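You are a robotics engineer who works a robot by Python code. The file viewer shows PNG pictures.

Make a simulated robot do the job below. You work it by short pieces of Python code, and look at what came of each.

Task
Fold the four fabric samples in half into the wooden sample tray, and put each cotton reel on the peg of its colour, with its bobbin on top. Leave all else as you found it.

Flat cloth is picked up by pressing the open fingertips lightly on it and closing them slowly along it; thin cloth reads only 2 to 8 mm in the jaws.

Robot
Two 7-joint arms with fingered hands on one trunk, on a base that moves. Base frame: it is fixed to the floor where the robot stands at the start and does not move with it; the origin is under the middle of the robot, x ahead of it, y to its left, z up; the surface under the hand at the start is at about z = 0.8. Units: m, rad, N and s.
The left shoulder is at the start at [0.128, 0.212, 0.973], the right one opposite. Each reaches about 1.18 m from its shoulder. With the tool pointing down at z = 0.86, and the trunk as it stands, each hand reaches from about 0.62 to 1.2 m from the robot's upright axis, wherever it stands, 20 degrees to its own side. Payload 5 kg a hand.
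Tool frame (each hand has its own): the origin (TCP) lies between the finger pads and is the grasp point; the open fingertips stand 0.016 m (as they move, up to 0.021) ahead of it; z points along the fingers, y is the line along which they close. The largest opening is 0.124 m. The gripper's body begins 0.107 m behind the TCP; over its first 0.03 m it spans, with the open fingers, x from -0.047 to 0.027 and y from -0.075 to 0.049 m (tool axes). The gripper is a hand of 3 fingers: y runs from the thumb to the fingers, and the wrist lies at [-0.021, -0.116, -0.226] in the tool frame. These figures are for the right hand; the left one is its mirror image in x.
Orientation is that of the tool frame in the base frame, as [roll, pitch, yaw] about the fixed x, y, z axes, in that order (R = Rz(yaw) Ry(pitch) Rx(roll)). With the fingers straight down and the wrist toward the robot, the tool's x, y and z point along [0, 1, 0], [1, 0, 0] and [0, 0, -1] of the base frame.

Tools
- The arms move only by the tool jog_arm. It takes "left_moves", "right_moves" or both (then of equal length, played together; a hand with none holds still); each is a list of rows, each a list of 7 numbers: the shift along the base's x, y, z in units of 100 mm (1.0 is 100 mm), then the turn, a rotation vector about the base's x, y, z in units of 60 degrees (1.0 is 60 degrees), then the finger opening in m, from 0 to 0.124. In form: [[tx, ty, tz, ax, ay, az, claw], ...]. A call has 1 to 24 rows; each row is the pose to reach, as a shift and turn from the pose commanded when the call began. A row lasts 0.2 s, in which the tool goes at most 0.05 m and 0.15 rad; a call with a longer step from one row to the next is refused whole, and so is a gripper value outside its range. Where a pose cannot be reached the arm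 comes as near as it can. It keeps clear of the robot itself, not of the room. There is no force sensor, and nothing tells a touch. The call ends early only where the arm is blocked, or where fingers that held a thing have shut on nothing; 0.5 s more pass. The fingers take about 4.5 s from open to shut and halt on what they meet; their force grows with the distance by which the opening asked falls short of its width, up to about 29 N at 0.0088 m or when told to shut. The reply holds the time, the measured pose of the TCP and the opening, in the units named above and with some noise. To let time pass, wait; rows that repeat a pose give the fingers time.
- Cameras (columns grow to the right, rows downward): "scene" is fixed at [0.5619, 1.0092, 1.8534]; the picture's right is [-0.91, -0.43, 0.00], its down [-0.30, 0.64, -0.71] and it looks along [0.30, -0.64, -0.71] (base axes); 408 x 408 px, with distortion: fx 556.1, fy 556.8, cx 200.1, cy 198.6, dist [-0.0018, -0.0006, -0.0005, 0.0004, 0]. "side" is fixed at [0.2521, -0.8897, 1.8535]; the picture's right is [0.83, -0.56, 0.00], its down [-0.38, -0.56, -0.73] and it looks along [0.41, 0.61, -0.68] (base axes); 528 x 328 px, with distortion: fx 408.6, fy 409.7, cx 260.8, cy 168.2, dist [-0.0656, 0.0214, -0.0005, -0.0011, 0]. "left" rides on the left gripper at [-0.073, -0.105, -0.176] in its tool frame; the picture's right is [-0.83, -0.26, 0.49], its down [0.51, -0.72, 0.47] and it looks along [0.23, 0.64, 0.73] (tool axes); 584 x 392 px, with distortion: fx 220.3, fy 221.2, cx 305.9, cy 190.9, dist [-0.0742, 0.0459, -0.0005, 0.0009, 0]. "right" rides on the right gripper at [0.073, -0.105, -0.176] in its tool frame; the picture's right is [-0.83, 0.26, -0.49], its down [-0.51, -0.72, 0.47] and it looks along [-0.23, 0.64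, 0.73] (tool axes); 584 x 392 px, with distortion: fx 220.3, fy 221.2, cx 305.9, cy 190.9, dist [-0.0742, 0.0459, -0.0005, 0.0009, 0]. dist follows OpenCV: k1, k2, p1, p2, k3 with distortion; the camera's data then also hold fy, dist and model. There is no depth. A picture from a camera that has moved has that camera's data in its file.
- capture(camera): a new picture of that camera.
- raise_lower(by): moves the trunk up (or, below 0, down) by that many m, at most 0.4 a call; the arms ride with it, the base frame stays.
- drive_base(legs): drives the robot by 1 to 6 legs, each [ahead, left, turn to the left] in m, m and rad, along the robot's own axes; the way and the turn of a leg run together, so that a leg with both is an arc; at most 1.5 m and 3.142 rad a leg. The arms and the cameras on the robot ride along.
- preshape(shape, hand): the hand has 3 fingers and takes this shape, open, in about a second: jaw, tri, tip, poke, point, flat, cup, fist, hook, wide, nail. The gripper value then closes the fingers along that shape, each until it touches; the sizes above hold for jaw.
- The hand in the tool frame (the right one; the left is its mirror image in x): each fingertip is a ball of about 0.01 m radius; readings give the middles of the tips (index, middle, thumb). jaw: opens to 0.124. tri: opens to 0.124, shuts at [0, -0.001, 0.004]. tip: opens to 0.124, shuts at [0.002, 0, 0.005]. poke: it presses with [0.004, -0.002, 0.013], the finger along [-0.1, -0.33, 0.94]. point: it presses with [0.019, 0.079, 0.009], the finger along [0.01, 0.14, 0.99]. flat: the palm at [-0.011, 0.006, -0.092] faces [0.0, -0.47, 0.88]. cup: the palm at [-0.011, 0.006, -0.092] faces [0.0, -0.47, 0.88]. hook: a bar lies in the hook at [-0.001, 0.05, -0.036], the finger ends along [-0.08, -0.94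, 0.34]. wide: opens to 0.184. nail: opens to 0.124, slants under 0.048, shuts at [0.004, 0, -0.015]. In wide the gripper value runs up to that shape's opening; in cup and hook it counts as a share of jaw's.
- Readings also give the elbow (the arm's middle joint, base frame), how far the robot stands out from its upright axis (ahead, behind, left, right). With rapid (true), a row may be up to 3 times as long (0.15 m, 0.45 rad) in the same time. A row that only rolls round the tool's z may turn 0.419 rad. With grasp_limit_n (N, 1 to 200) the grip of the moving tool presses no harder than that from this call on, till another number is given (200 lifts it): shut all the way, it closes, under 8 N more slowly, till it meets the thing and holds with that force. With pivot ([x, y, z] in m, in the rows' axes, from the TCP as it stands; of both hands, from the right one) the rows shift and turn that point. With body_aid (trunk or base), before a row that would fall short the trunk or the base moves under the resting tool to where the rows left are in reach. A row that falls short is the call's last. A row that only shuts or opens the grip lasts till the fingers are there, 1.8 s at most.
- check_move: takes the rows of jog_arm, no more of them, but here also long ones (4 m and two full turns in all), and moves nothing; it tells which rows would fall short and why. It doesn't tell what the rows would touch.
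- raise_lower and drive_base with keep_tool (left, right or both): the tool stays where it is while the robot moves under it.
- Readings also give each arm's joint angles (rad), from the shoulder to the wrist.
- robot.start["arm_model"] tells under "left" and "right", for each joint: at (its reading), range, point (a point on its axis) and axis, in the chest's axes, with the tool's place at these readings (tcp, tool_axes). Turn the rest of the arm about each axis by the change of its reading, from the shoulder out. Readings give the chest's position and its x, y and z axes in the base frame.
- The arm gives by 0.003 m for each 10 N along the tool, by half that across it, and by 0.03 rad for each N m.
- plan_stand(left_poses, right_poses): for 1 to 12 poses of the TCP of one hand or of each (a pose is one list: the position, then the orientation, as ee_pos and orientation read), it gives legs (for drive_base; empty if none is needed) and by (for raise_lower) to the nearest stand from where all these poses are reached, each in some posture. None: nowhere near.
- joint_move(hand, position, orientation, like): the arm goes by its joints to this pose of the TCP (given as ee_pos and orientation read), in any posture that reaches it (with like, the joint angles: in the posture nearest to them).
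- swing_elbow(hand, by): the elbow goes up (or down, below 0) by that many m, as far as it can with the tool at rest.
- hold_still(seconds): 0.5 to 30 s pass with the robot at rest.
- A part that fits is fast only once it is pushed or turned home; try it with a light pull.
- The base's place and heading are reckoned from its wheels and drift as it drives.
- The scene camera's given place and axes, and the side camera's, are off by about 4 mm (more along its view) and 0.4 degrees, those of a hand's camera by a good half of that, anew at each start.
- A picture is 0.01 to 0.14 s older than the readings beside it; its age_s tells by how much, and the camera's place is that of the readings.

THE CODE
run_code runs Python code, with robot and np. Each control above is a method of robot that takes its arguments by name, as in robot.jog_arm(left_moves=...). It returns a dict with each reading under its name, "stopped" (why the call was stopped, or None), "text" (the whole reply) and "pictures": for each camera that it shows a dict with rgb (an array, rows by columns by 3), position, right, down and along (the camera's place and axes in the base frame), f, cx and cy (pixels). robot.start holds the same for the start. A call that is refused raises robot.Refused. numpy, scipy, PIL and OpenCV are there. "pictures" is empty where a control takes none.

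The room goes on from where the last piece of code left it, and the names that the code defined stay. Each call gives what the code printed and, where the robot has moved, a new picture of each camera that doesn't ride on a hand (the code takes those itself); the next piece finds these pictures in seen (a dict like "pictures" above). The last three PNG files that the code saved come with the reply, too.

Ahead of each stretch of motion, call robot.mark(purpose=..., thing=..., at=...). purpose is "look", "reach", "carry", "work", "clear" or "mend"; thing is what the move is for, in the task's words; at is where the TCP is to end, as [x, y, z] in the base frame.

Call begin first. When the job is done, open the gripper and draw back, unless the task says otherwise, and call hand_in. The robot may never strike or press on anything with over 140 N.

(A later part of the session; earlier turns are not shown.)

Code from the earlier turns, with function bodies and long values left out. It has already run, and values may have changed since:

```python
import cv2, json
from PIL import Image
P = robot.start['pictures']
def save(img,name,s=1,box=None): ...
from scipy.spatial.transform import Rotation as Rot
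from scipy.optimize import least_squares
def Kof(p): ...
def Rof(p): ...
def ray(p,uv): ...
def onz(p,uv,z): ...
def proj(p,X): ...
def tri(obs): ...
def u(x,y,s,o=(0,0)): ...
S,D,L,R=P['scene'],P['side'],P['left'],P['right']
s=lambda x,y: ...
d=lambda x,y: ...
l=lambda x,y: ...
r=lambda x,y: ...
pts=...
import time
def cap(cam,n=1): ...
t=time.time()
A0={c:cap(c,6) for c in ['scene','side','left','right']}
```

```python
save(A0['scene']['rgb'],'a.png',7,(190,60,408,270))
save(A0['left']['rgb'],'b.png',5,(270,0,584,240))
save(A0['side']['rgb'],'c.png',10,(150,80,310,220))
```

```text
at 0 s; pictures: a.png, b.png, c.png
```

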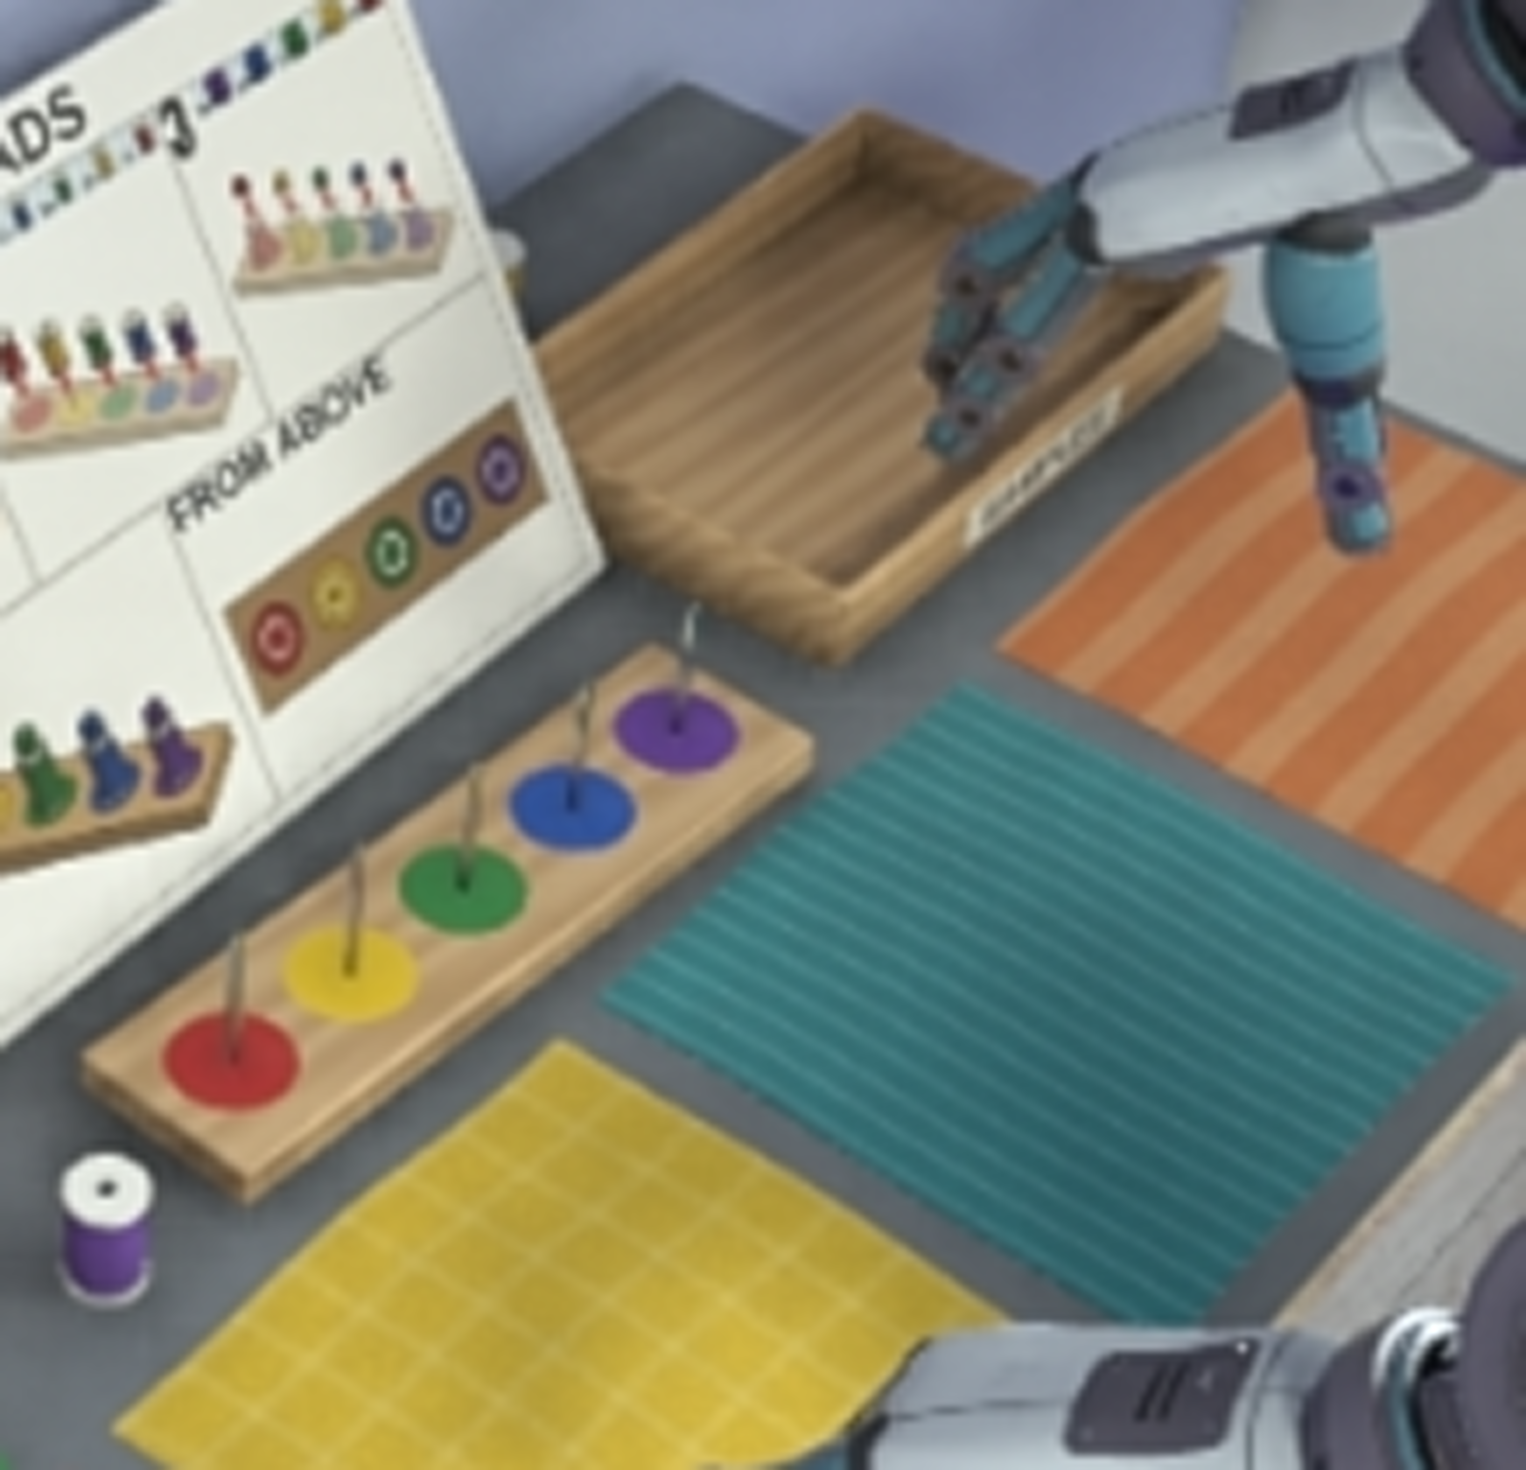

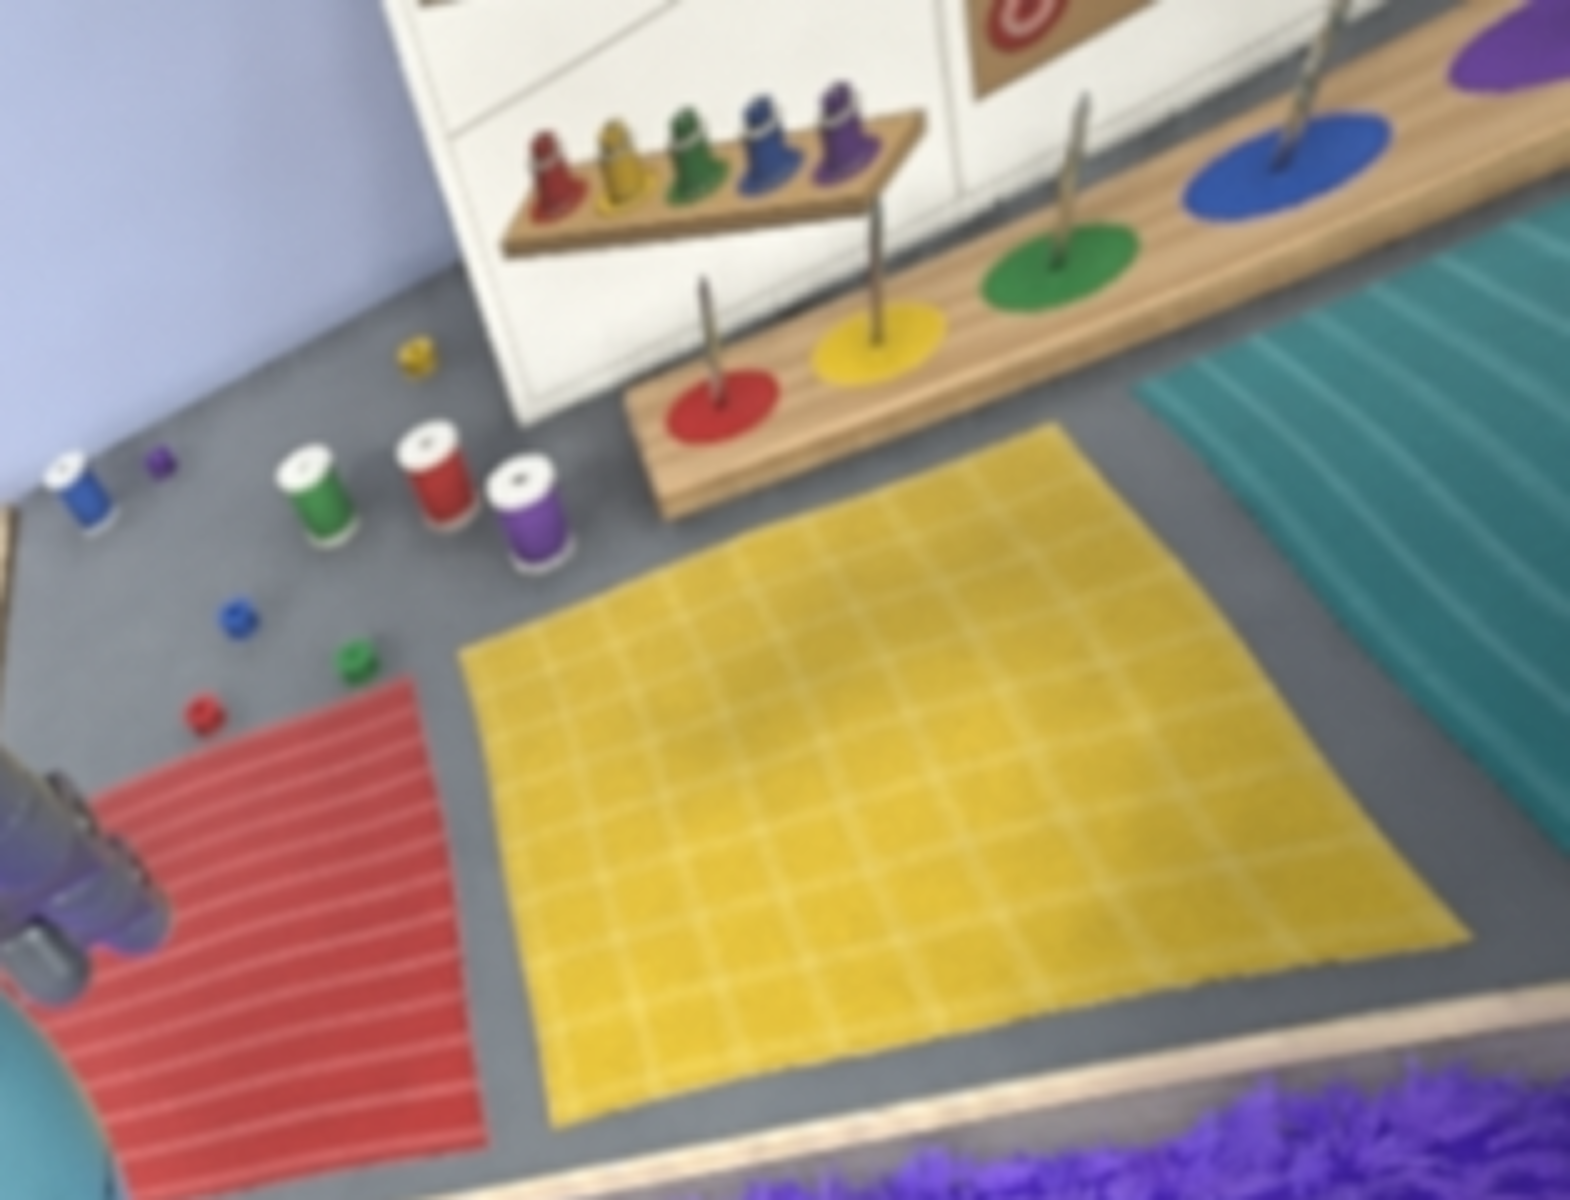

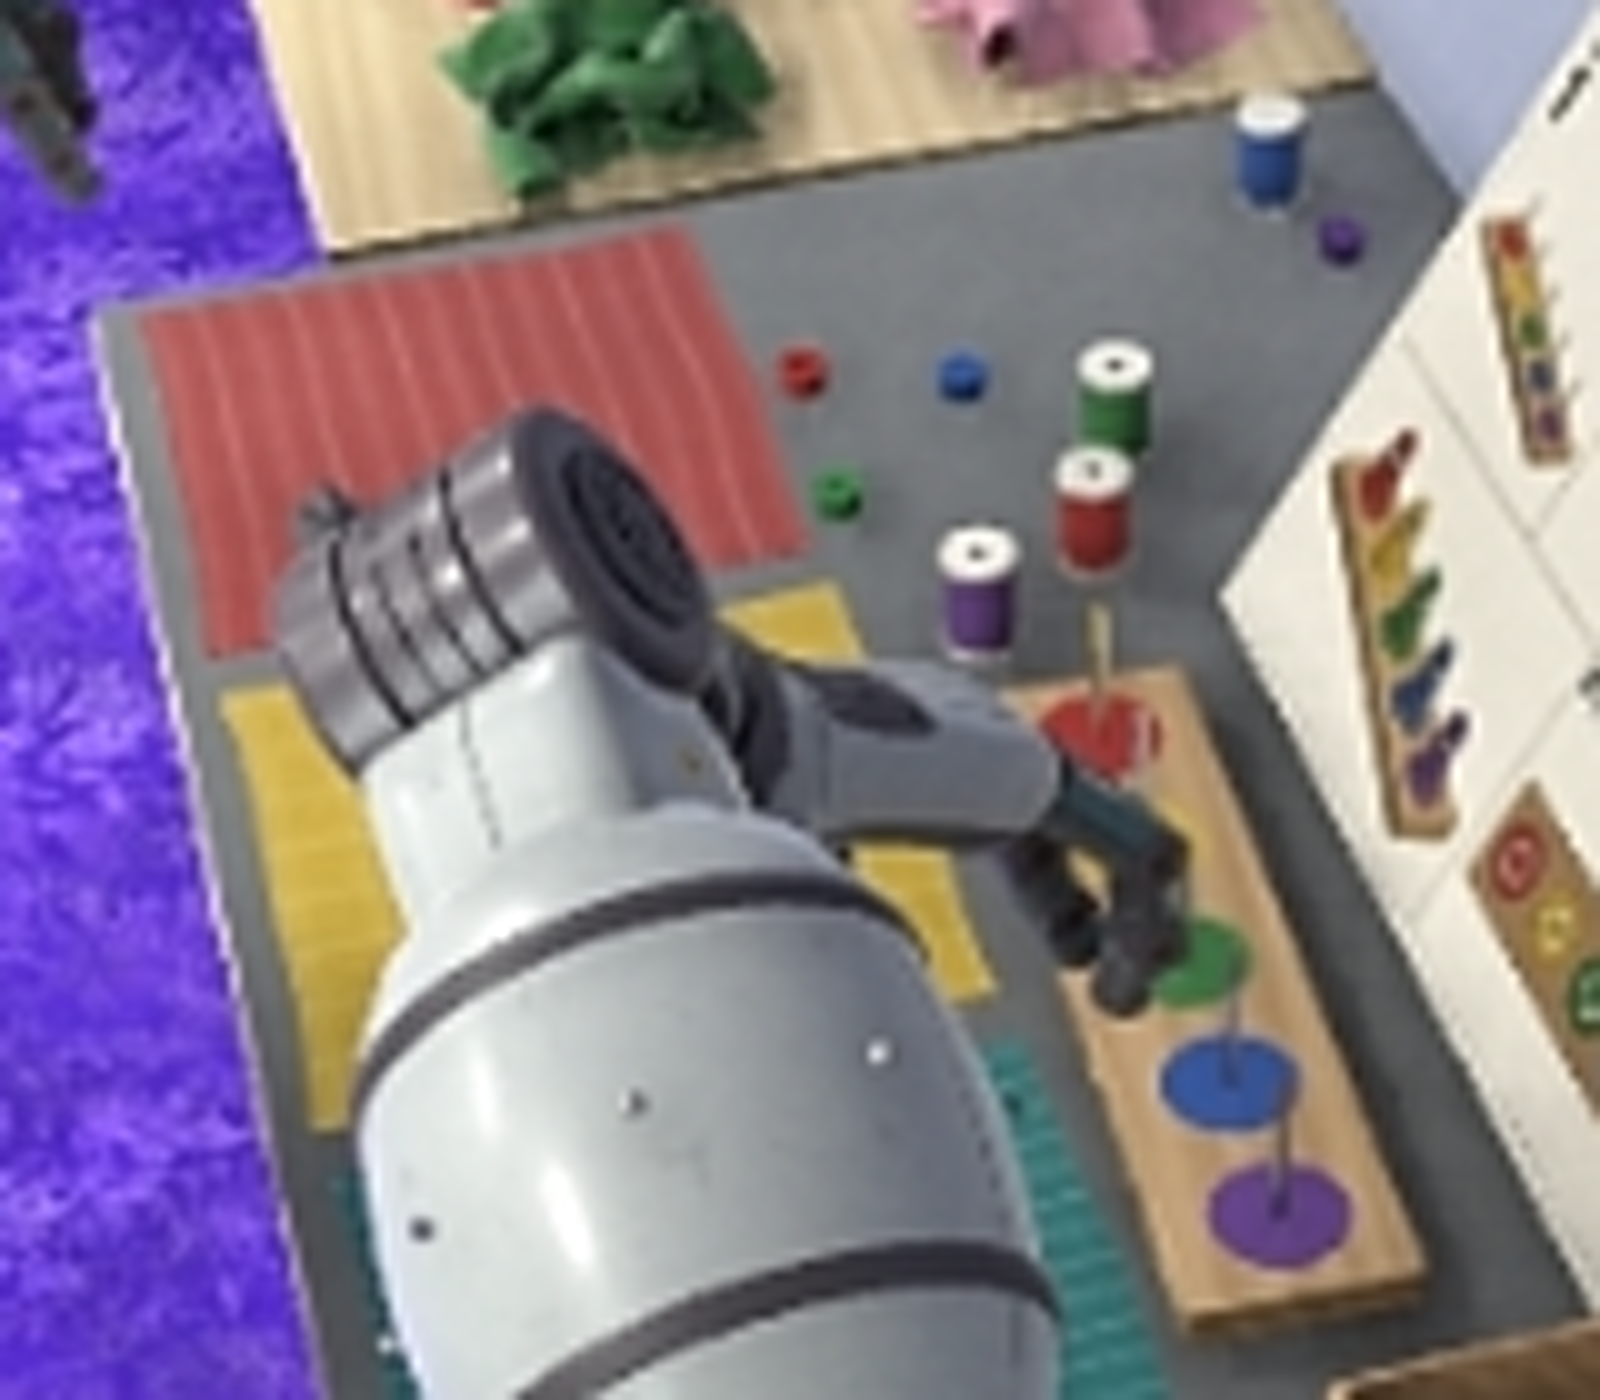

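```python
sa=lambda x,y:('scene',u(x,y,8,(40,190))); sb=lambda x,y:('scene',u(x,y,7,(190,60))); s3=lambda x,y:('scene',u(x,y,3))
ra=lambda x,y:('right',u(x,y,6,(70,0))); r2=lambda x,y:('right',u(x,y,2.5))
da=lambda x,y:('side',u(x,y,7,(250,170))); db=lambda x,y:('side',u(x,y,10,(150,80))); d3=lambda x,y:('side',u(x,y,3))
la=lambda x,y:('left',u(x,y,5,(270,0)))
OB={
'red_fr':('T',[sa(1283,648),db(812,552),la(413,678),ra(95,338)]),
'red_nr':('T',[s3(856,1004),db(208,660),la(489,1146)]),
'red_fl':('T',[s3(362,1021),db(688,224)]),
'red_nl':('T',[db(138,315)]),
'yel_fl':('T',[sa(1326,594),db(833,582),la(458,653),ra(178,399)]),
'yel_fr':('T',[sb(560,1039),db(997,994),la(1056,421),ra(772,978)]),
'yel_nl':('T',[s3(876,980),db(220,693),la(553,1130)]),
'yel_nr':('T',[db(313,1132),la(1476,939)]),
'teal_fl':('T',[sb(598,997),db(1020,1040),la(1129,389),ra(838,1031)]),
'teal_fr':('T',[sb(966,678),da(162,467),r2(762,660)]),
'teal_nl':('T',[r2(22,719)]),
'teal_nr':('T',[sb(1518,982),d3(588,765)]),
'or_fl':('T',[sb(996,648),da(183,506)]),
'or_fr':('T',[da(381,998),r2(1013,903)]),
'or_nl':('T',[d3(595,782)]),
'peg_red':('B',[sb(232,1060),la(722,407),ra(729,631),db(1100,735)]),
'peg_yel':('B',[sb(350,973),la(879,344),ra(858,768)]),
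'peg_grn':('B',[sb(463,888),la(1060,267),ra(987,906)]),
'peg_blu':('B',[sb(572,808),la(1286,166),ra(1120,1046),db(1229,1083)]),
'peg_pur':('B',[sb(677,730),ra(1253,1188),db(1280,1215)]),
'tip_red':('P',[sb(239,932),la(702,277),ra(753,463),db(1098,603)]),
'tip_yel':('P',[sb(360,846),ra(898,617)]),
'tip_grn':('P',[sb(477,763),la(1087,94),ra(1046,774)]),
'tip_blu':('P',[sb(590,683),ra(1192,927)]),
'tip_pur':('P',[sb(695,603),ra(1342,1088)]),
'reel_pur':('R',[sa(1322,319),db(977,552),la(521,480),ra(459,374)]),
'reel_red':('R',[sa(1094,289),db(1093,469),la(428,444),ra(552,271)]),
'reel_grn':('R',[sa(866,361),db(1114,364),la(305,467),ra(488,122)]),
'reel_blu':('R',[sa(157,461),db(1270,114),la(66,469)]),
'reel_yel':('R',[da(810,348)]),
'bob_grn':('O',[sa(1175,644),db(838,487),la(355,655),ra(81,229)]),
'bob_blu':('O',[sa(843,642),db(963,371),la(237,614),ra(189,72)]),
'bob_red':('O',[sa(944,818),db(803,366),la(203,710)]),
'bob_pur':('O',[sa(284,401),db(1341,234),la(158,458),ra(618,14)]),
'bob_yel':('O',[sa(783,129),la(416,350)]),
'tray_nl':('Y',[sb(838,606),da(229,342),r2(768,592)]),
'tray_nr':('Y',[sb(1229,274),da(488,930)]),
'tray_fr':('Y',[sb(865,107),da(941,786)]),
'tray_fl':('Y',[da(620,247)]),
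'card_tl':('C',[s3(388,335),d3(934,235)]),
'card_tr':('C',[s3(725,130),d3(1097,441),r2(1079,247)]),
'card_bl':(None,[sa(1105,232),db(1220,598),la(524,428),ra(744,448)]),
'card_br':(None,[sb(607,564),r2(811,505)]),
'table_fr':('T',[sb(685,82),da(1172,798)]),
'table_nl':('T',[db(92,312)]),
'table_fl':('T',[s3(50,780)]),
}
def adj(p,x):
    q=dict(p); Rm=Rof(p)@Rot.from_rotvec(x[3:6]).as_matrix().T
    q['right'],q['down'],q['along']=Rm; q['position']=np.array(p['position'])+x[:3]; return q
cams=['scene','side','left','right']; grp=['T','B','P','R','O','Y','C']; g0=[.806,.825,.886,.85,.818,.846,1.074]
names=list(OB)
x0=[np.zeros(24),g0]
for n in names:
    g,o=OB[n]
    x0.append(onz(A0[o[0][0]],o[0][1],g0[grp.index(g)] if g else .81))
x0=np.concatenate(x0)
def res(x):
    C={c:adj(A0[c],x[6*i:6*i+6]) for i,c in enumerate(cams)}; r=[]
    for i,c in enumerate(cams):
        r+=list(x[6*i:6*i+3]/(0.004 if i<2 else 0.0035)); r+=list(x[6*i+3:6*i+6]/(0.006 if i<2 else 0.006))
    for j,n in enumerate(names):
        X=x[31+3*j:34+3*j]; g,o=OB[n]
        if g: r.append((X[2]-x[24+grp.index(g)])/(0.001 if g=='T' else 0.0002))
        for c,uv in o: r+=list((proj(C[c],X)-uv)/0.3)
    return np.array(r)
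sol=least_squares(res,x0,loss='soft_l1',f_scale=2); x=sol.x
CX={c:x[6*i:6*i+6] for i,c in enumerate(cams)}
for c in cams: print(c,CX[c][:3],np.degrees(CX[c][3:]))
print(dict(zip(grp,x[24:31].round(4))))
C0={c:adj(A0[c],CX[c]) for c in cams}
W={n:x[31+3*j:34+3*j] for j,n in enumerate(names)}
for n in names: print(n,W[n],*[np.round(proj(C0[c],W[n])-uv,1) for c,uv in OB[n][1]])
```

```text
scene [-0.0012 -0.0006 -0.0013] [ 0.1941  0.3042 -0.1546]
side [-0.0022 -0.0008 -0.001 ] [-0.1083  0.0432 -0.325 ]
left [0.0017 0.0017 0.0035] [-0.3755 -0.0499  0.2086]
right [ 0.0009 -0.0005 -0.0015] [-0.2705  0.4408  0.496 ]
{'T': np.float64(0.8035), 'B': np.float64(0.8224), 'P': np.float64(0.8874), 'R': np.float64(0.8475), 'O': np.float64(0.8145), 'Y': np.float64(0.838), 'C': np.float64(1.0671)}
red_fr [0.8963 0.2831 0.8034] [-0.2  0. ] [-0.1 -0.1] [ 0.3 -0.2] [-0.1  0.1]
red_nr [0.6591 0.3593 0.8033] [0.1 0. ] [ 0.1 -0. ] [-0. -0.]
red_fl [0.9713 0.5207 0.8035] [-0.1 -0.1] [-0.4  0.3]
red_nl [0.7351 0.5978 0.8035] [0. 0.]
yel_fl [0.893  0.2593 0.8036] [-0.1 -0.1] [0.1 0.1] [0.2 0.1] [-0.1 -0.1]
yel_fr [0.8179 0.0206 0.8037] [-0.1 -0.3] [ 0.1 -0.1] [-0.   0.1] [-0.1  0.2]
yel_nl [0.6525 0.3357 0.8042] [-0.1  0.2] [-0.2  0.3] [ 0.  -0.1]
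yel_nr [0.5782 0.097  0.804 ] [0.1 0.1] [-0.   0.1]
teal_fl [ 0.8132 -0.0039  0.8032] [-0.7  0.3] [ 0.4 -0.2] [ 0.3 -0.4] [-0.5  0.2]
teal_fr [ 0.7385 -0.2412  0.8039] [-0.7 -0. ] [ 0.3 -0.4] [-0.1  1. ]
teal_nl [0.573  0.0725 0.8035] [ 0. -0.]
teal_nr [ 0.4992 -0.1644  0.8018] [ 0.  -0.3] [-0.2 -0.2]
or_fl [ 0.7312 -0.2657  0.8038] [-0.2 -0. ] [-0.1  0.2]
or_fr [ 0.6557 -0.5041  0.8039] [-0.3  0.3] [ 0.1 -0.2]
or_nl [ 0.4953 -0.1889  0.8035] [ 0. -0.]
peg_red [0.9169 0.1004 0.8225] [0.  0.2] [0.1 0.1] [ 0.2 -0.2] [-0.   0.2]
peg_yel [0.8948 0.0399 0.8224] [ 0.2 -0.1] [-0.  -0.1] [-0.  -0.2]
peg_grn [ 0.8728 -0.0203  0.8224] [0.2 0. ] [-0.1  0. ] [ 0.1 -0.1]
peg_blu [ 0.8506 -0.0806  0.8225] [ 0.2 -0.1] [-0.1  0.1] [-0.   0.1] [0.2 0.2]
peg_pur [ 0.8287 -0.1404  0.8224] [0. 0.] [0. 0.] [ 0.  -0.1]
tip_red [0.9171 0.1003 0.8876] [-0.2  0.2] [0.  0.4] [0.1 0.2] [0.2 0.2]
tip_yel [0.8951 0.0399 0.8874] [ 0.  -0.1] [-0. -0.]
tip_grn [ 0.873  -0.0207  0.8873] [ 0.1 -0.4] [ 0.1 -0.1] [-0.2 -0.3]
tip_blu [ 0.8509 -0.0802  0.8874] [-0.1 -0.3] [-0.2  0.1]
tip_pur [ 0.8289 -0.1404  0.8874] [0.1 0.1] [ 0.1 -0.1]
reel_pur [0.9233 0.196  0.8475] [ 0.1 -0.1] [0.1 0. ] [-0.1  0.1] [-0.  0.]
reel_red [0.9908 0.2144 0.8475] [ 0.1 -0.1] [0.  0.2] [-0.1 -0. ] [ 0.  -0.1]
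reel_grn [1.0391 0.2695 0.8475] [0.1 0.1] [0.1 0.2] [-0.1  0.1] [ 0.1 -0.1]
reel_blu [1.2081 0.3917 0.8475] [0. 0.] [ 0.1 -0.1] [0.1 0.1]
reel_yel [ 1.0008 -0.3814  0.8475] [ 0. -0.]
bob_grn [0.921  0.3025 0.8145] [0.1 0. ] [-0.1 -0.2] [-0.2  0.3] [0.2 0. ]
bob_blu [1.0086 0.3433 0.8145] [0.1 0.2] [-0.2 -0.2] [-0.2 -0.1] [0.1 0.1]
bob_red [0.9534 0.3846 0.8145] [ 0.1 -0.1] [-0.1 -0.2] [-0.2 -0. ]
bob_pur [1.2077 0.3356 0.8145] [0.1 0.2] [ 0.  -0.2] [0.3 0. ] [ 0.2 -0.3]
bob_yel [1.1275 0.1698 0.8145] [-0.1  0. ] [0.2 0.1]
tray_nl [ 0.7862 -0.2208  0.8379] [1.2 0.8] [-0.7  0. ] [ 4.  -4.1]
tray_nr [ 0.6976 -0.5177  0.838 ] [0.9 0.3] [ 0.6 -0.4]
tray_fr [ 0.887  -0.5745  0.8381] [-0.4  0.6] [0.  0.4]
tray_fl [ 0.9771 -0.2798  0.838 ] [ 0. -0.]
card_tl [1.159  0.1141 1.0671] [0.1 0. ] [ 0.1 -0.4]
card_tr [ 1.0388 -0.2882  1.0672] [-0.3 -0.2] [-0.2 -0. ] [-0.   0.3]
card_bl [1.0165 0.1586 0.8061] [-0.  -0.1] [0.2 0.2] [-0.4 -0.7] [-0.6  0.5]
card_br [ 0.893  -0.2428  0.8089] [-0. -0.] [-0.  0.]
table_fr [ 0.9862 -0.622   0.8021] [-0.  -0.6] [-0.2 -0. ]
table_nl [0.719  0.6117 0.8035] [0. 0.]
table_fl [1.3067 0.4402 0.8035] [ 0. -0.]
at 0 s; pictures: none, as the robot has not moved
```

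```python
TH=np.radians(-17.2)
EA=np.array([np.cos(TH),np.sin(TH),0]); EB=np.array([-np.sin(TH),np.cos(TH),0]); EZ=np.array([0,0,1.])
def T(a,b,z): return a*EA+b*EB+z*EZ
def ab(X): X=np.array(X); return np.array([X@EA,X@EB,X[2]])
for n in names: print(n,ab(W[n]))
def Rtool(yaw=0,tilt=0,roll=0):
    # yaw (deg, about up, from table-forward); tilt>0: fingers point away from the robot; roll>0: fingers point to the left
    R0=np.array([[0,1,0],[1,0,0],[0,0,-1.]]).T
    return Rot.from_euler('z',TH+np.radians(yaw)).as_matrix()@Rot.from_euler('x',np.radians(roll)).as_matrix()@Rot.from_euler('y',-np.radians(tilt)).as_matrix()@R0
def rpy(Rm): return list(Rot.from_matrix(Rm).as_euler('xyz'))
def pose(X,Rm): return [float(v) for v in list(X)+rpy(Rm)]
print(Rtool(0,20),rpy(Rtool()))
cl={'or':-0.162,'teal':0.113,'yel':0.387,'red':0.66}
def tp(bs):
    Lp=[];Rp=[]
    for b in bs:
        for z in (0.82,0.98):
            Lp.append(pose(T(.65,b+.09,z),Rtool())); Rp.append(pose(T(.65,b-.09,z),Rtool()))
    for a,z,t in ((.99,.95,15),(.87,.825,25)):
        Lp.append(pose(T(a,-.133+.09,z),Rtool(0,t))); Rp.append(pose(T(a,-.133-.09,z),Rtool(0,t)))
    return Lp,Rp
for bs in ([-.162],[.113],[.387],[.66],[-.162,.113],[-.162,.113,.387],[-.162,.113,.387,.66]):
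    Lp,Rp=tp(bs); r_=robot.plan_stand(left_poses=Lp,right_poses=Rp); print(bs,r_['text'])
def topview(p,a0,a1,b0,b1,z,res=0.001):
    aa=np.arange(a1,a0,-res); bb=np.arange(b1,b0,-res); Bm,Am=np.meshgrid(bb,aa)
    X=Am.reshape(-1,1)*EA+Bm.reshape(-1,1)*EB+z*EZ
    uv=proj(p,X).astype(np.float32); bad=((X-p['position'])@p['along']<0.02); uv[bad]=-10
    return cv2.remap(p['rgb'],uv[:,0].reshape(Am.shape),uv[:,1].reshape(Am.shape),cv2.INTER_CUBIC)
Image.fromarray(np.vstack([topview(C0[c],.48,1.15,-.35,.85,.8035) for c in ('scene','side')])).save('a.png')
```

```text
red_fr [0.7725 0.5355 0.8034]
red_nr [0.5234 0.5382 0.8033]
red_fl [0.7739 0.7846 0.8035]
red_nl [0.5255 0.7885 0.8035]
yel_fl [0.7763 0.5118 0.8036]
yel_fr [0.7752 0.2616 0.8037]
yel_nl [0.5241 0.5136 0.8042]
yel_nr [0.5237 0.2636 0.804 ]
teal_fl [0.778  0.2367 0.8032]
teal_fr [ 0.7768 -0.012   0.8039]
teal_nl [0.5259 0.2387 0.8035]
teal_nr [ 0.5255 -0.0094  0.8018]
or_fl [ 0.777  -0.0376  0.8038]
or_fr [ 0.7754 -0.2876  0.8039]
or_nl [ 0.529  -0.034   0.8035]
peg_red [0.8462 0.367  0.8225]
peg_yel [0.8429 0.3027 0.8224]
peg_grn [0.8397 0.2387 0.8224]
peg_blu [0.8364 0.1746 0.8225]
peg_pur [0.8332 0.111  0.8224]
tip_red [0.8464 0.367  0.8876]
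tip_yel [0.8432 0.3028 0.8874]
tip_grn [0.8401 0.2384 0.8873]
tip_blu [0.8365 0.175  0.8874]
tip_pur [0.8334 0.111  0.8874]
reel_pur [0.824  0.4603 0.8475]
reel_red [0.8831 0.4978 0.8475]
reel_grn [0.9129 0.5648 0.8475]
reel_blu [1.0382 0.7314 0.8475]
reel_yel [ 1.0688 -0.0684  0.8475]
bob_grn [0.7904 0.5613 0.8145]
bob_blu [0.862  0.6262 0.8145]
bob_red [0.797  0.6493 0.8145]
bob_pur [1.0545 0.6777 0.8145]
bob_yel [1.0269 0.4956 0.8145]
tray_nl [0.8163 0.0216 0.8379]
tray_nr [ 0.8195 -0.2883  0.838 ]
tray_fr [ 1.0172 -0.2866  0.8381]
tray_fl [1.0162 0.0217 0.838 ]
card_tl [1.0734 0.4517 1.0671]
card_tr [1.0776 0.0319 1.0672]
card_bl [0.9242 0.4521 0.8061]
card_br [0.9249 0.0321 0.8089]
table_fr [ 1.1261 -0.3025  0.8021]
table_nl [0.506  0.797  0.8035]
table_fl [1.1181 0.8069 0.8035]
[[ 0.2957  0.8977  0.3267]
 [ 0.9553 -0.2779 -0.1011]
 [ 0.      0.342  -0.9397]] [np.float64(3.141592653589793), np.float64(0.0), np.float64(1.270599695451872)]
[-0.162] legs: [[0.0, 0.0, -0.262]]
by: -0.1
[0.113] legs: [[0.0, 0.0, -0.262]]
by: 0.0
[0.387] legs: [[0.0, 0.0, -0.262]]
by: 0.0
[0.66] legs: [[0.15, 0.075, 0.0]]
by: 0.1
[-0.162, 0.113] legs: [[0.0, 0.0, -0.262]]
by: -0.1
[-0.162, 0.113, 0.387] legs: [[0.0, 0.0, -0.262]]
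by: -0.1
[-0.162, 0.113, 0.387, 0.66] legs: [[0.075, 0.075, 0.0]]
by: 0.2
at 0 s; pictures: scene, side, a.png
```

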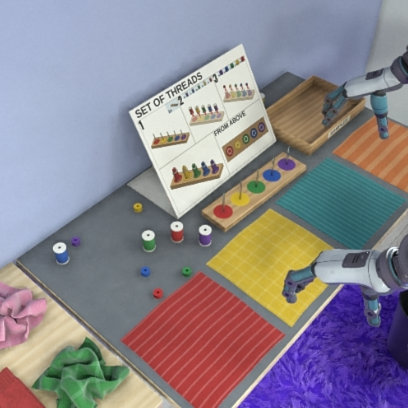

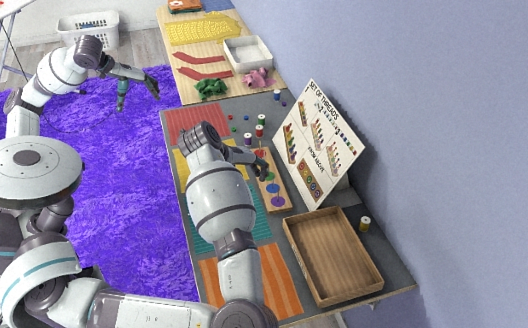

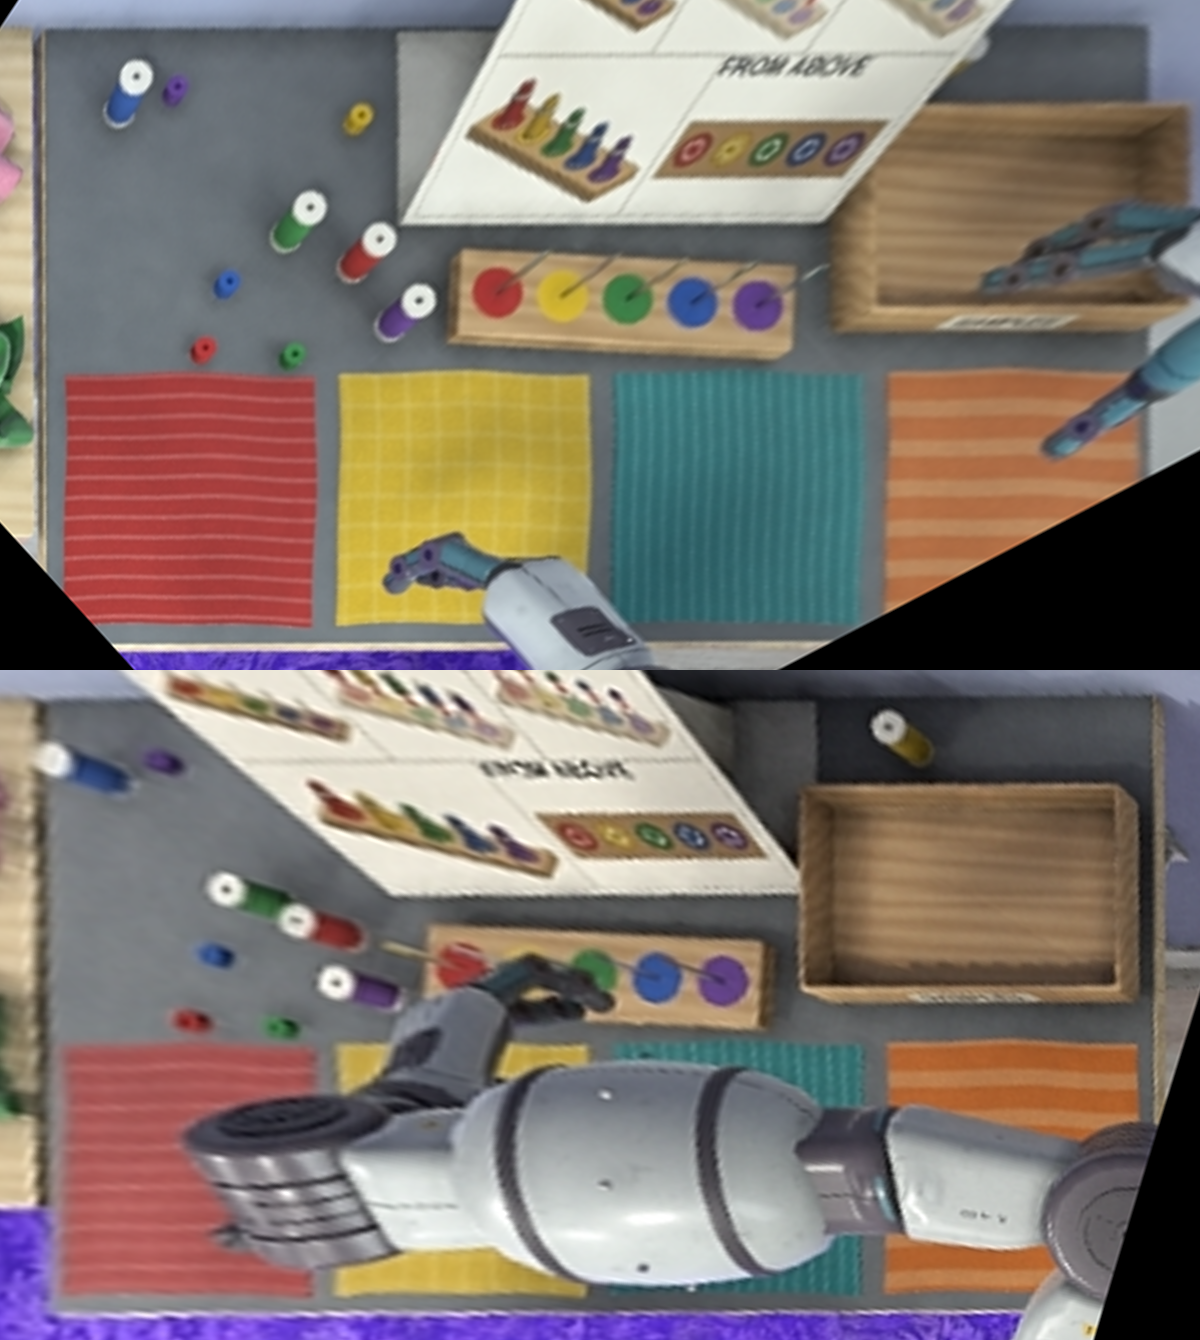

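```python
AM=robot.start['arm_model']
ST={k:v for k,v in robot.start.items() if k not in('pictures','text','arm_model')}
def Rm_of(o): return Rot.from_euler('xyz',o).as_matrix()
def fk(hand,q,full=False):
    m=AM[hand]; Rr=np.eye(3); t=np.zeros(3); pts=[]; axs=[]
    for i in range(7):
        p=np.array(m['point'][i]); a=np.array(m['axis'][i]); a=a/np.linalg.norm(a)
        pts.append(Rr@p+t); axs.append(Rr@a)
        Ri=Rot.from_rotvec(a*(q[i]-m['at'][i])).as_matrix()
        t=Rr@(p-Ri@p)+t; Rr=Rr@Ri
    X=Rr@np.array(m['tcp'])+t; Rt=Rr@np.array(m['tool_axes']).T
    return (X,Rt,np.array(pts),np.array(axs)) if full else (X,Rt)
def chest(st): return np.array(st['chest position']),np.array(st['chest axes']).T
cp,cR=chest(ST)
for h in('left','right'):
    X,Rt,pp,ax=fk(h,ST[h+'_joint angles'],True); print(cp+cR@X,ST[h+'_ee_pos']); print(cp+pp@cR.T)
def rows_abs(hand,wps,st):
    p0=np.array(st[hand+'_ee_pos']); R0=Rm_of(st[hand+'_orientation']); out=[]
    for X,Rm,g in wps:
        out.append([float(v) for v in list((np.array(X)-p0)/0.1)+list(Rot.from_matrix(Rm@R0.T).as_rotvec()/np.radians(60))+[g]])
    return out
def seen_from(stand,X,Rm):
    # pose as the robot at its start place would have to reach it, if it stood at (a,b,heading)
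    Rz=Rot.from_euler('z',-stand[2]).as_matrix(); return Rz@(X-T(stand[0],stand[1],0)),Rz@Rm
def cloth_path(b,hw=.09,yaw=0):
    out={}
    for h,sg in(('left',1),('right',-1)):
        y=-sg*yaw
        out[h]=[(T(.65,b+sg*hw,.9),Rtool(y),.05),(T(.65,b+sg*hw,.82),Rtool(y),.05),(T(.65,b+sg*hw,1.0),Rtool(y),0),
          (T(.7,-.133+sg*hw,1.0),Rtool(y,10),0),(T(.99,-.133+sg*hw,1.0),Rtool(y,15),0),(T(.99,-.133+sg*hw,.93),Rtool(y,15),0),(T(.87,-.133+sg*hw,.83),Rtool(y,25),0)]
    return out
for stand in [(0,0,TH),(-.05,0,TH),(0,.15,TH),(0,.25,TH)]:
    for n,b in cl.items():
        pa=cloth_path(b)
        rw={h:rows_abs(h,[seen_from(stand,X,Rm)+(g,) for X,Rm,g in pa[h]],ST) for h in pa}
        try:
            r_=robot.check_move(left_moves=rw['left'],right_moves=rw['right']); print(stand[:2],n,r_['text'][:600])
        except robot.Refused as e: print(stand,n,'REF',e)
```

```text
[0.5808 0.3955 1.0155] [0.5809, 0.3954, 1.0152]
[[0.1278 0.1279 0.9733]
 [0.1278 0.2117 0.9733]
 [0.1484 0.3537 0.9688]
 [0.2227 0.682  0.9825]
 [0.3139 0.6152 1.0745]
 [0.4655 0.4167 1.2413]
 [0.4985 0.4166 1.1974]]
[ 0.6815 -0.1511  0.9975] [0.6815, -0.1509, 0.9977]
[[ 0.1278 -0.128   0.9733]
 [ 0.1278 -0.2117  0.9733]
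 [ 0.2137 -0.3245  0.9956]
 [ 0.4374 -0.5666  1.0652]
 [ 0.4991 -0.4489  1.1252]
 [ 0.5652 -0.1727  1.2227]
 [ 0.5984 -0.1727  1.1788]]
(0, 0) or every row is in reach
left fingertips at the last pose, as now bent (base frame): [[0.936, -0.052, 0.856], [0.937, -0.027, 0.856], [0.806, -0.043, 0.798]]
right fingertips at the last pose, as now bent (base frame): [[0.936, -0.214, 0.857], [0.937, -0.239, 0.856], [0.806, -0.223, 0.798]]
(0, 0) teal every row is in reach
left fingertips at the last pose, as now bent (base frame): [[0.936, -0.052, 0.856], [0.937, -0.027, 0.856], [0.806, -0.043, 0.798]]
right fingertips at the last pose, as now bent (base frame): [[0.936, -0.214, 0.857], [0.937, -0.239, 0.856], [0.806, -0.223, 0.798]]
(0, 0) yel every row is in reach
left fingertips at the last pose, as now bent (base frame): [[0.936, -0.052, 0.856], [0.937, -0.027, 0.856], [0.806, -0.043, 0.798]]
right fingertips at the last pose, as now bent (base frame): [[0.936, -0.214, 0.857], [0.937, -0.239, 0.856], [0.806, -0.223, 0.798]]
(0, 0) red right hand would fall short: row 1, 2, 3, 4 (row 1: joint 2 at its end (1 is at the shoulder); short by 0.094 m and 0.0 rad; another posture of the arm reaches the last pose; with body_aid the robot looks for a place from which the rows are in reach)
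left fingertips at the last pose, as now bent (base frame): [[0.936, -0.052, 0.856], [0.937, -0.027, 0.856], [0.806, -0.043, 0.798]]
right fingertips at the last pose, as now bent (base frame): [[0.936, -0.214, 0.857], [0.937, -0.239, 0.856], [0.806, -0.223, 0.798]]
(-0.05, 0) or every row is in reach
left fingertips at the last pose, as now bent (base frame): [[0.986, -0.052, 0.856], [0.987, -0.027, 0.856], [0.856, -0.043, 0.798]]
right fingertips at the last pose, as now bent (base frame): [[0.986, -0.214, 0.857], [0.987, -0.239, 0.856], [0.856, -0.223, 0.798]]
(-0.05, 0) teal every row is in reach
left fingertips at the last pose, as now bent (base frame): [[0.986, -0.052, 0.856], [0.987, -0.027, 0.856], [0.856, -0.043, 0.798]]
right fingertips at the last pose, as now bent (base frame): [[0.986, -0.214, 0.857], [0.987, -0.239, 0.856], [0.856, -0.223, 0.798]]
(-0.05, 0) yel every row is in reach
left fingertips at the last pose, as now bent (base frame): [[0.986, -0.052, 0.856], [0.987, -0.027, 0.856], [0.856, -0.043, 0.798]]
right fingertips at the last pose, as now bent (base frame): [[0.986, -0.214, 0.857], [0.987, -0.239, 0.856], [0.856, -0.223, 0.798]]
(-0.05, 0) red right hand would fall short: row 1, 2, 3, 4 (row 1: joint 2 at its end (1 is at the shoulder); short by 0.099 m and 0.0 rad; another posture of the arm reaches the last pose; with body_aid the robot looks for a place from which the rows are in reach)
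left fingertips at the last pose, as now bent (base frame): [[0.986, -0.052, 0.856], [0.987, -0.027, 0.856], [0.856, -0.043, 0.798]]
right fingertips at the last pose, as now bent (base frame): [[0.986, -0.214, 0.857], [0.987, -0.239, 0.856], [0.856, -0.223, 0.798]]
(0, 0.15) or every row is in reach
left fingertips at the last pose, as now bent (base frame): [[0.936, -0.202, 0.856], [0.937, -0.177, 0.856], [0.806, -0.193, 0.798]]
right fingertips at the last pose, as now bent (base frame): [[0.936, -0.364, 0.857], [0.937, -0.389, 0.856], [0.806, -0.373, 0.798]]
(0, 0.15) teal every row is in reach
left fingertips at the last pose, as now bent (base frame): [[0.936, -0.202, 0.856], [0.937, -0.177, 0.856], [0.806, -0.193, 0.798]]
right fingertips at the last pose, as now bent (base frame): [[0.936, -0.364, 0.857], [0.937, -0.389, 0.856], [0.806, -0.373, 0.798]]
(0, 0.15) yel every row is in reach
left fingertips at the last pose, as now bent (base frame): [[0.936, -0.202, 0.856], [0.937, -0.177, 0.856], [0.806, -0.193, 0.798]]
right fingertips at the last pose, as now bent (base frame): [[0.936, -0.364, 0.857], [0.937, -0.389, 0.856], [0.806, -0.373, 0.798]]
(0, 0.15) red every row is in reach
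left fingertips at the last pose, as now bent (base frame): [[0.936, -0.202, 0.856], [0.937, -0.177, 0.856], [0.806, -0.193, 0.798]]
right fingertips at the last pose, as now bent (base frame): [[0.936, -0.364, 0.857], [0.937, -0.389, 0.856], [0.806, -0.373, 0.798]]
(0, 0.25) or every row is in reach
left fingertips at the last pose, as now bent (base frame): [[0.936, -0.302, 0.856], [0.937, -0.277, 0.856], [0.806, -0.293, 0.798]]
right fingertips at the last pose, as now bent (base frame): [[0.936, -0.464, 0.857], [0.937, -0.489, 0.856], [0.806, -0.473, 0.798]]
(0, 0.25) teal every row is in reach
left fingertips at the last pose, as now bent (base frame): [[0.936, -0.302, 0.856], [0.937, -0.277, 0.856], [0.806, -0.293, 0.798]]
right fingertips at the last pose, as now bent (base frame): [[0.936, -0.464, 0.857], [0.937, -0.489, 0.856], [0.806, -0.473, 0.798]]
(0, 0.25) yel every row is in reach
left fingertips at the last pose, as now bent (base frame): [[0.936, -0.302, 0.856], [0.937, -0.277, 0.856], [0.806, -0.293, 0.798]]
right fingertips at the last pose, as now bent (base frame): [[0.936, -0.464, 0.857], [0.937, -0.489, 0.856], [0.806, -0.473, 0.798]]
(0, 0.25) red every row is in reach
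left fingertips at the last pose, as now bent (base frame): [[0.936, -0.302, 0.856], [0.937, -0.277, 0.856], [0.806, -0.293, 0.798]]
right fingertips at the last pose, as now bent (base frame): [[0.936, -0.464, 0.857], [0.937, -0.489, 0.856], [0.806, -0.473, 0.798]]
at 0 s; pictures: scene, side
```

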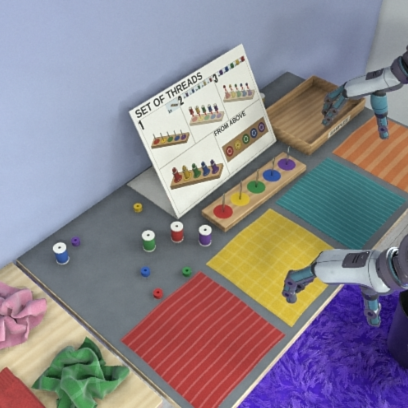

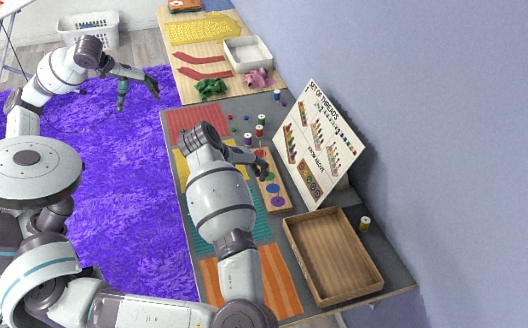

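```python
from scipy.interpolate import PchipInterpolator
LOG=[]
def upd(r_):
    global ST
    ST=dict(ST); ST.update({k:v for k,v in r_.items() if k not in('pictures','text','arm_model')}); LOG.append(ST); return r_
def cur(h): return np.array(ST[h+'_ee_pos']),Rm_of(ST[h+'_orientation'])
def ypr(Rm):
    M=Rot.from_euler('z',-TH).as_matrix()@Rm@np.array([[0,1,0],[1,0,0],[0,0,-1.]])
    e=Rot.from_matrix(M).as_euler('yxz',degrees=True); return np.array([e[2],-e[0],e[1]])
def show():
    for h in('left','right'):
        X,Rm=cur(h); print(h,'abz',ab(X),'yaw,tilt,roll',ypr(Rm).round(2),'grip',ST[h+'_grip_width'],'elbow',ab(ST[h+'_elbow']).round(3),'q',ST[h+'_joint angles']); print('    tips',ST[h+'_fingertips'])
    print('t',ST['time'],'stopped',ST['stopped'],'base',ST['robot x, y, heading'],'chest',ST['chest position'])
robot.mark(purpose='reach',thing='orange fabric sample',at=[float(v) for v in T(.65,-.252,.824)])
r_=upd(robot.drive_base(legs=[[0.035,0.217,float(TH)]])); print(r_['text']); show()
print(ab(list(ST['robot x, y, heading'][:2])+[0]))
```

```text
time: 2.6
left_ee_pos: [0.7359, 0.4152, 1.0154]
left_orientation: [-3.14, -0.004, 1.269]
left_grip_width: 0.1239
left_shape: jaw
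left_fingertips: [[-0.0093, 0.0701, 0.004], [0.0158, 0.0715, 0.005], [-0.0002, -0.0719, 0.0027]]
left_joint angles: [2.086, 1.422, -0.623, 2.213, 1.538, -1.712, 0.724]
left_elbow: [0.477, 0.794, 0.982]
right_ee_pos: [0.672, -0.1369, 0.9978]
right_orientation: [3.14, -0.005, 1.266]
right_grip_width: 0.1235
right_shape: jaw
right_fingertips: [[0.0088, 0.071, 0.004], [-0.0164, 0.0716, 0.0051], [0.001, -0.0721, 0.0025]]
right_joint angles: [2.557, 0.904, -1.258, 2.142, 1.367, -1.698, 1.196]
right_elbow: [0.317, -0.4618, 1.0659]
trunk travel left (down, up): [-0.167, 0.396]
robot x, y, heading: [0.0685, 0.2057, -0.299]
stands out: [0.77, 0.31, 0.77, 0.65]
chest position: [0.1722, 0.174, 0.9864]
chest axes: [[0.7129, -0.2177, -0.6666], [0.2925, 0.9563, 0.0005], [0.6374, -0.1953, 0.7454]]
left abz [0.5802 0.6142 1.0154] yaw,tilt,roll [-0.09 -0.09  0.23] grip 0.1239 elbow [0.221 0.9   0.982] q [2.086, 1.422, -0.623, 2.213, 1.538, -1.712, 0.724]
    tips [[-0.0093, 0.0701, 0.004], [0.0158, 0.0715, 0.005], [-0.0002, -0.0719, 0.0027]]
right abz [0.6824 0.0679 0.9978] yaw,tilt,roll [-0.26  0.09  0.29] grip 0.1235 elbow [ 0.439 -0.347  1.066] q [2.557, 0.904, -1.258, 2.142, 1.367, -1.698, 1.196]
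    tips [[0.0088, 0.071, 0.004], [-0.0164, 0.0716, 0.0051], [0.001, -0.0721, 0.0025]]
t 2.6 stopped None base [0.0685, 0.2057, -0.299] chest [0.1722, 0.174, 0.9864]
[0.0046 0.2168 0.    ]
at 3 s; pictures: scene, side
```

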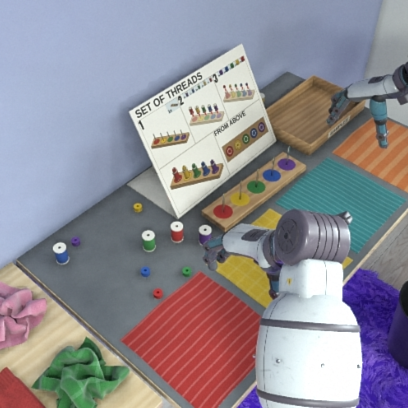

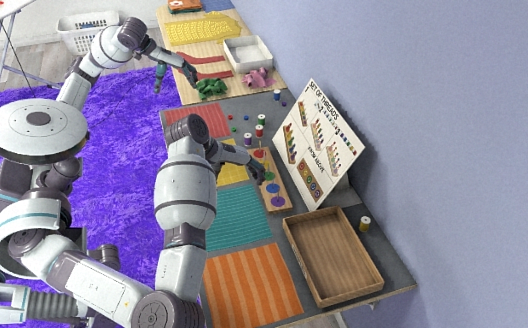

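```python
A1={c:cap(c,3) for c in ['scene','side','left','right']}
def mark_pts(p,Wd,name,s=2.5,box=None):
    im=p['rgb']; o=(0,0)
    if box is not None: im=im[box[1]:box[3],box[0]:box[2]]; o=box[:2]
    im=cv2.resize(np.ascontiguousarray(im),None,fx=s,fy=s,interpolation=cv2.INTER_CUBIC)
    for n,X in Wd.items():
        if (np.array(X)-p['position'])@p['along']<0.03: continue
        q=(proj(p,X)-o+.5)*s-.5
        if np.all(np.abs(q)<5000): cv2.drawMarker(im,(int(round(q[0])),int(round(q[1]))),(255,0,255),cv2.MARKER_CROSS,9,1)
    Image.fromarray(im).save(name)
mark_pts(A1['left'],W,'a.png'); mark_pts(A1['right'],W,'b.png')
```

```text
at 3 s; pictures: a.png, b.png
```

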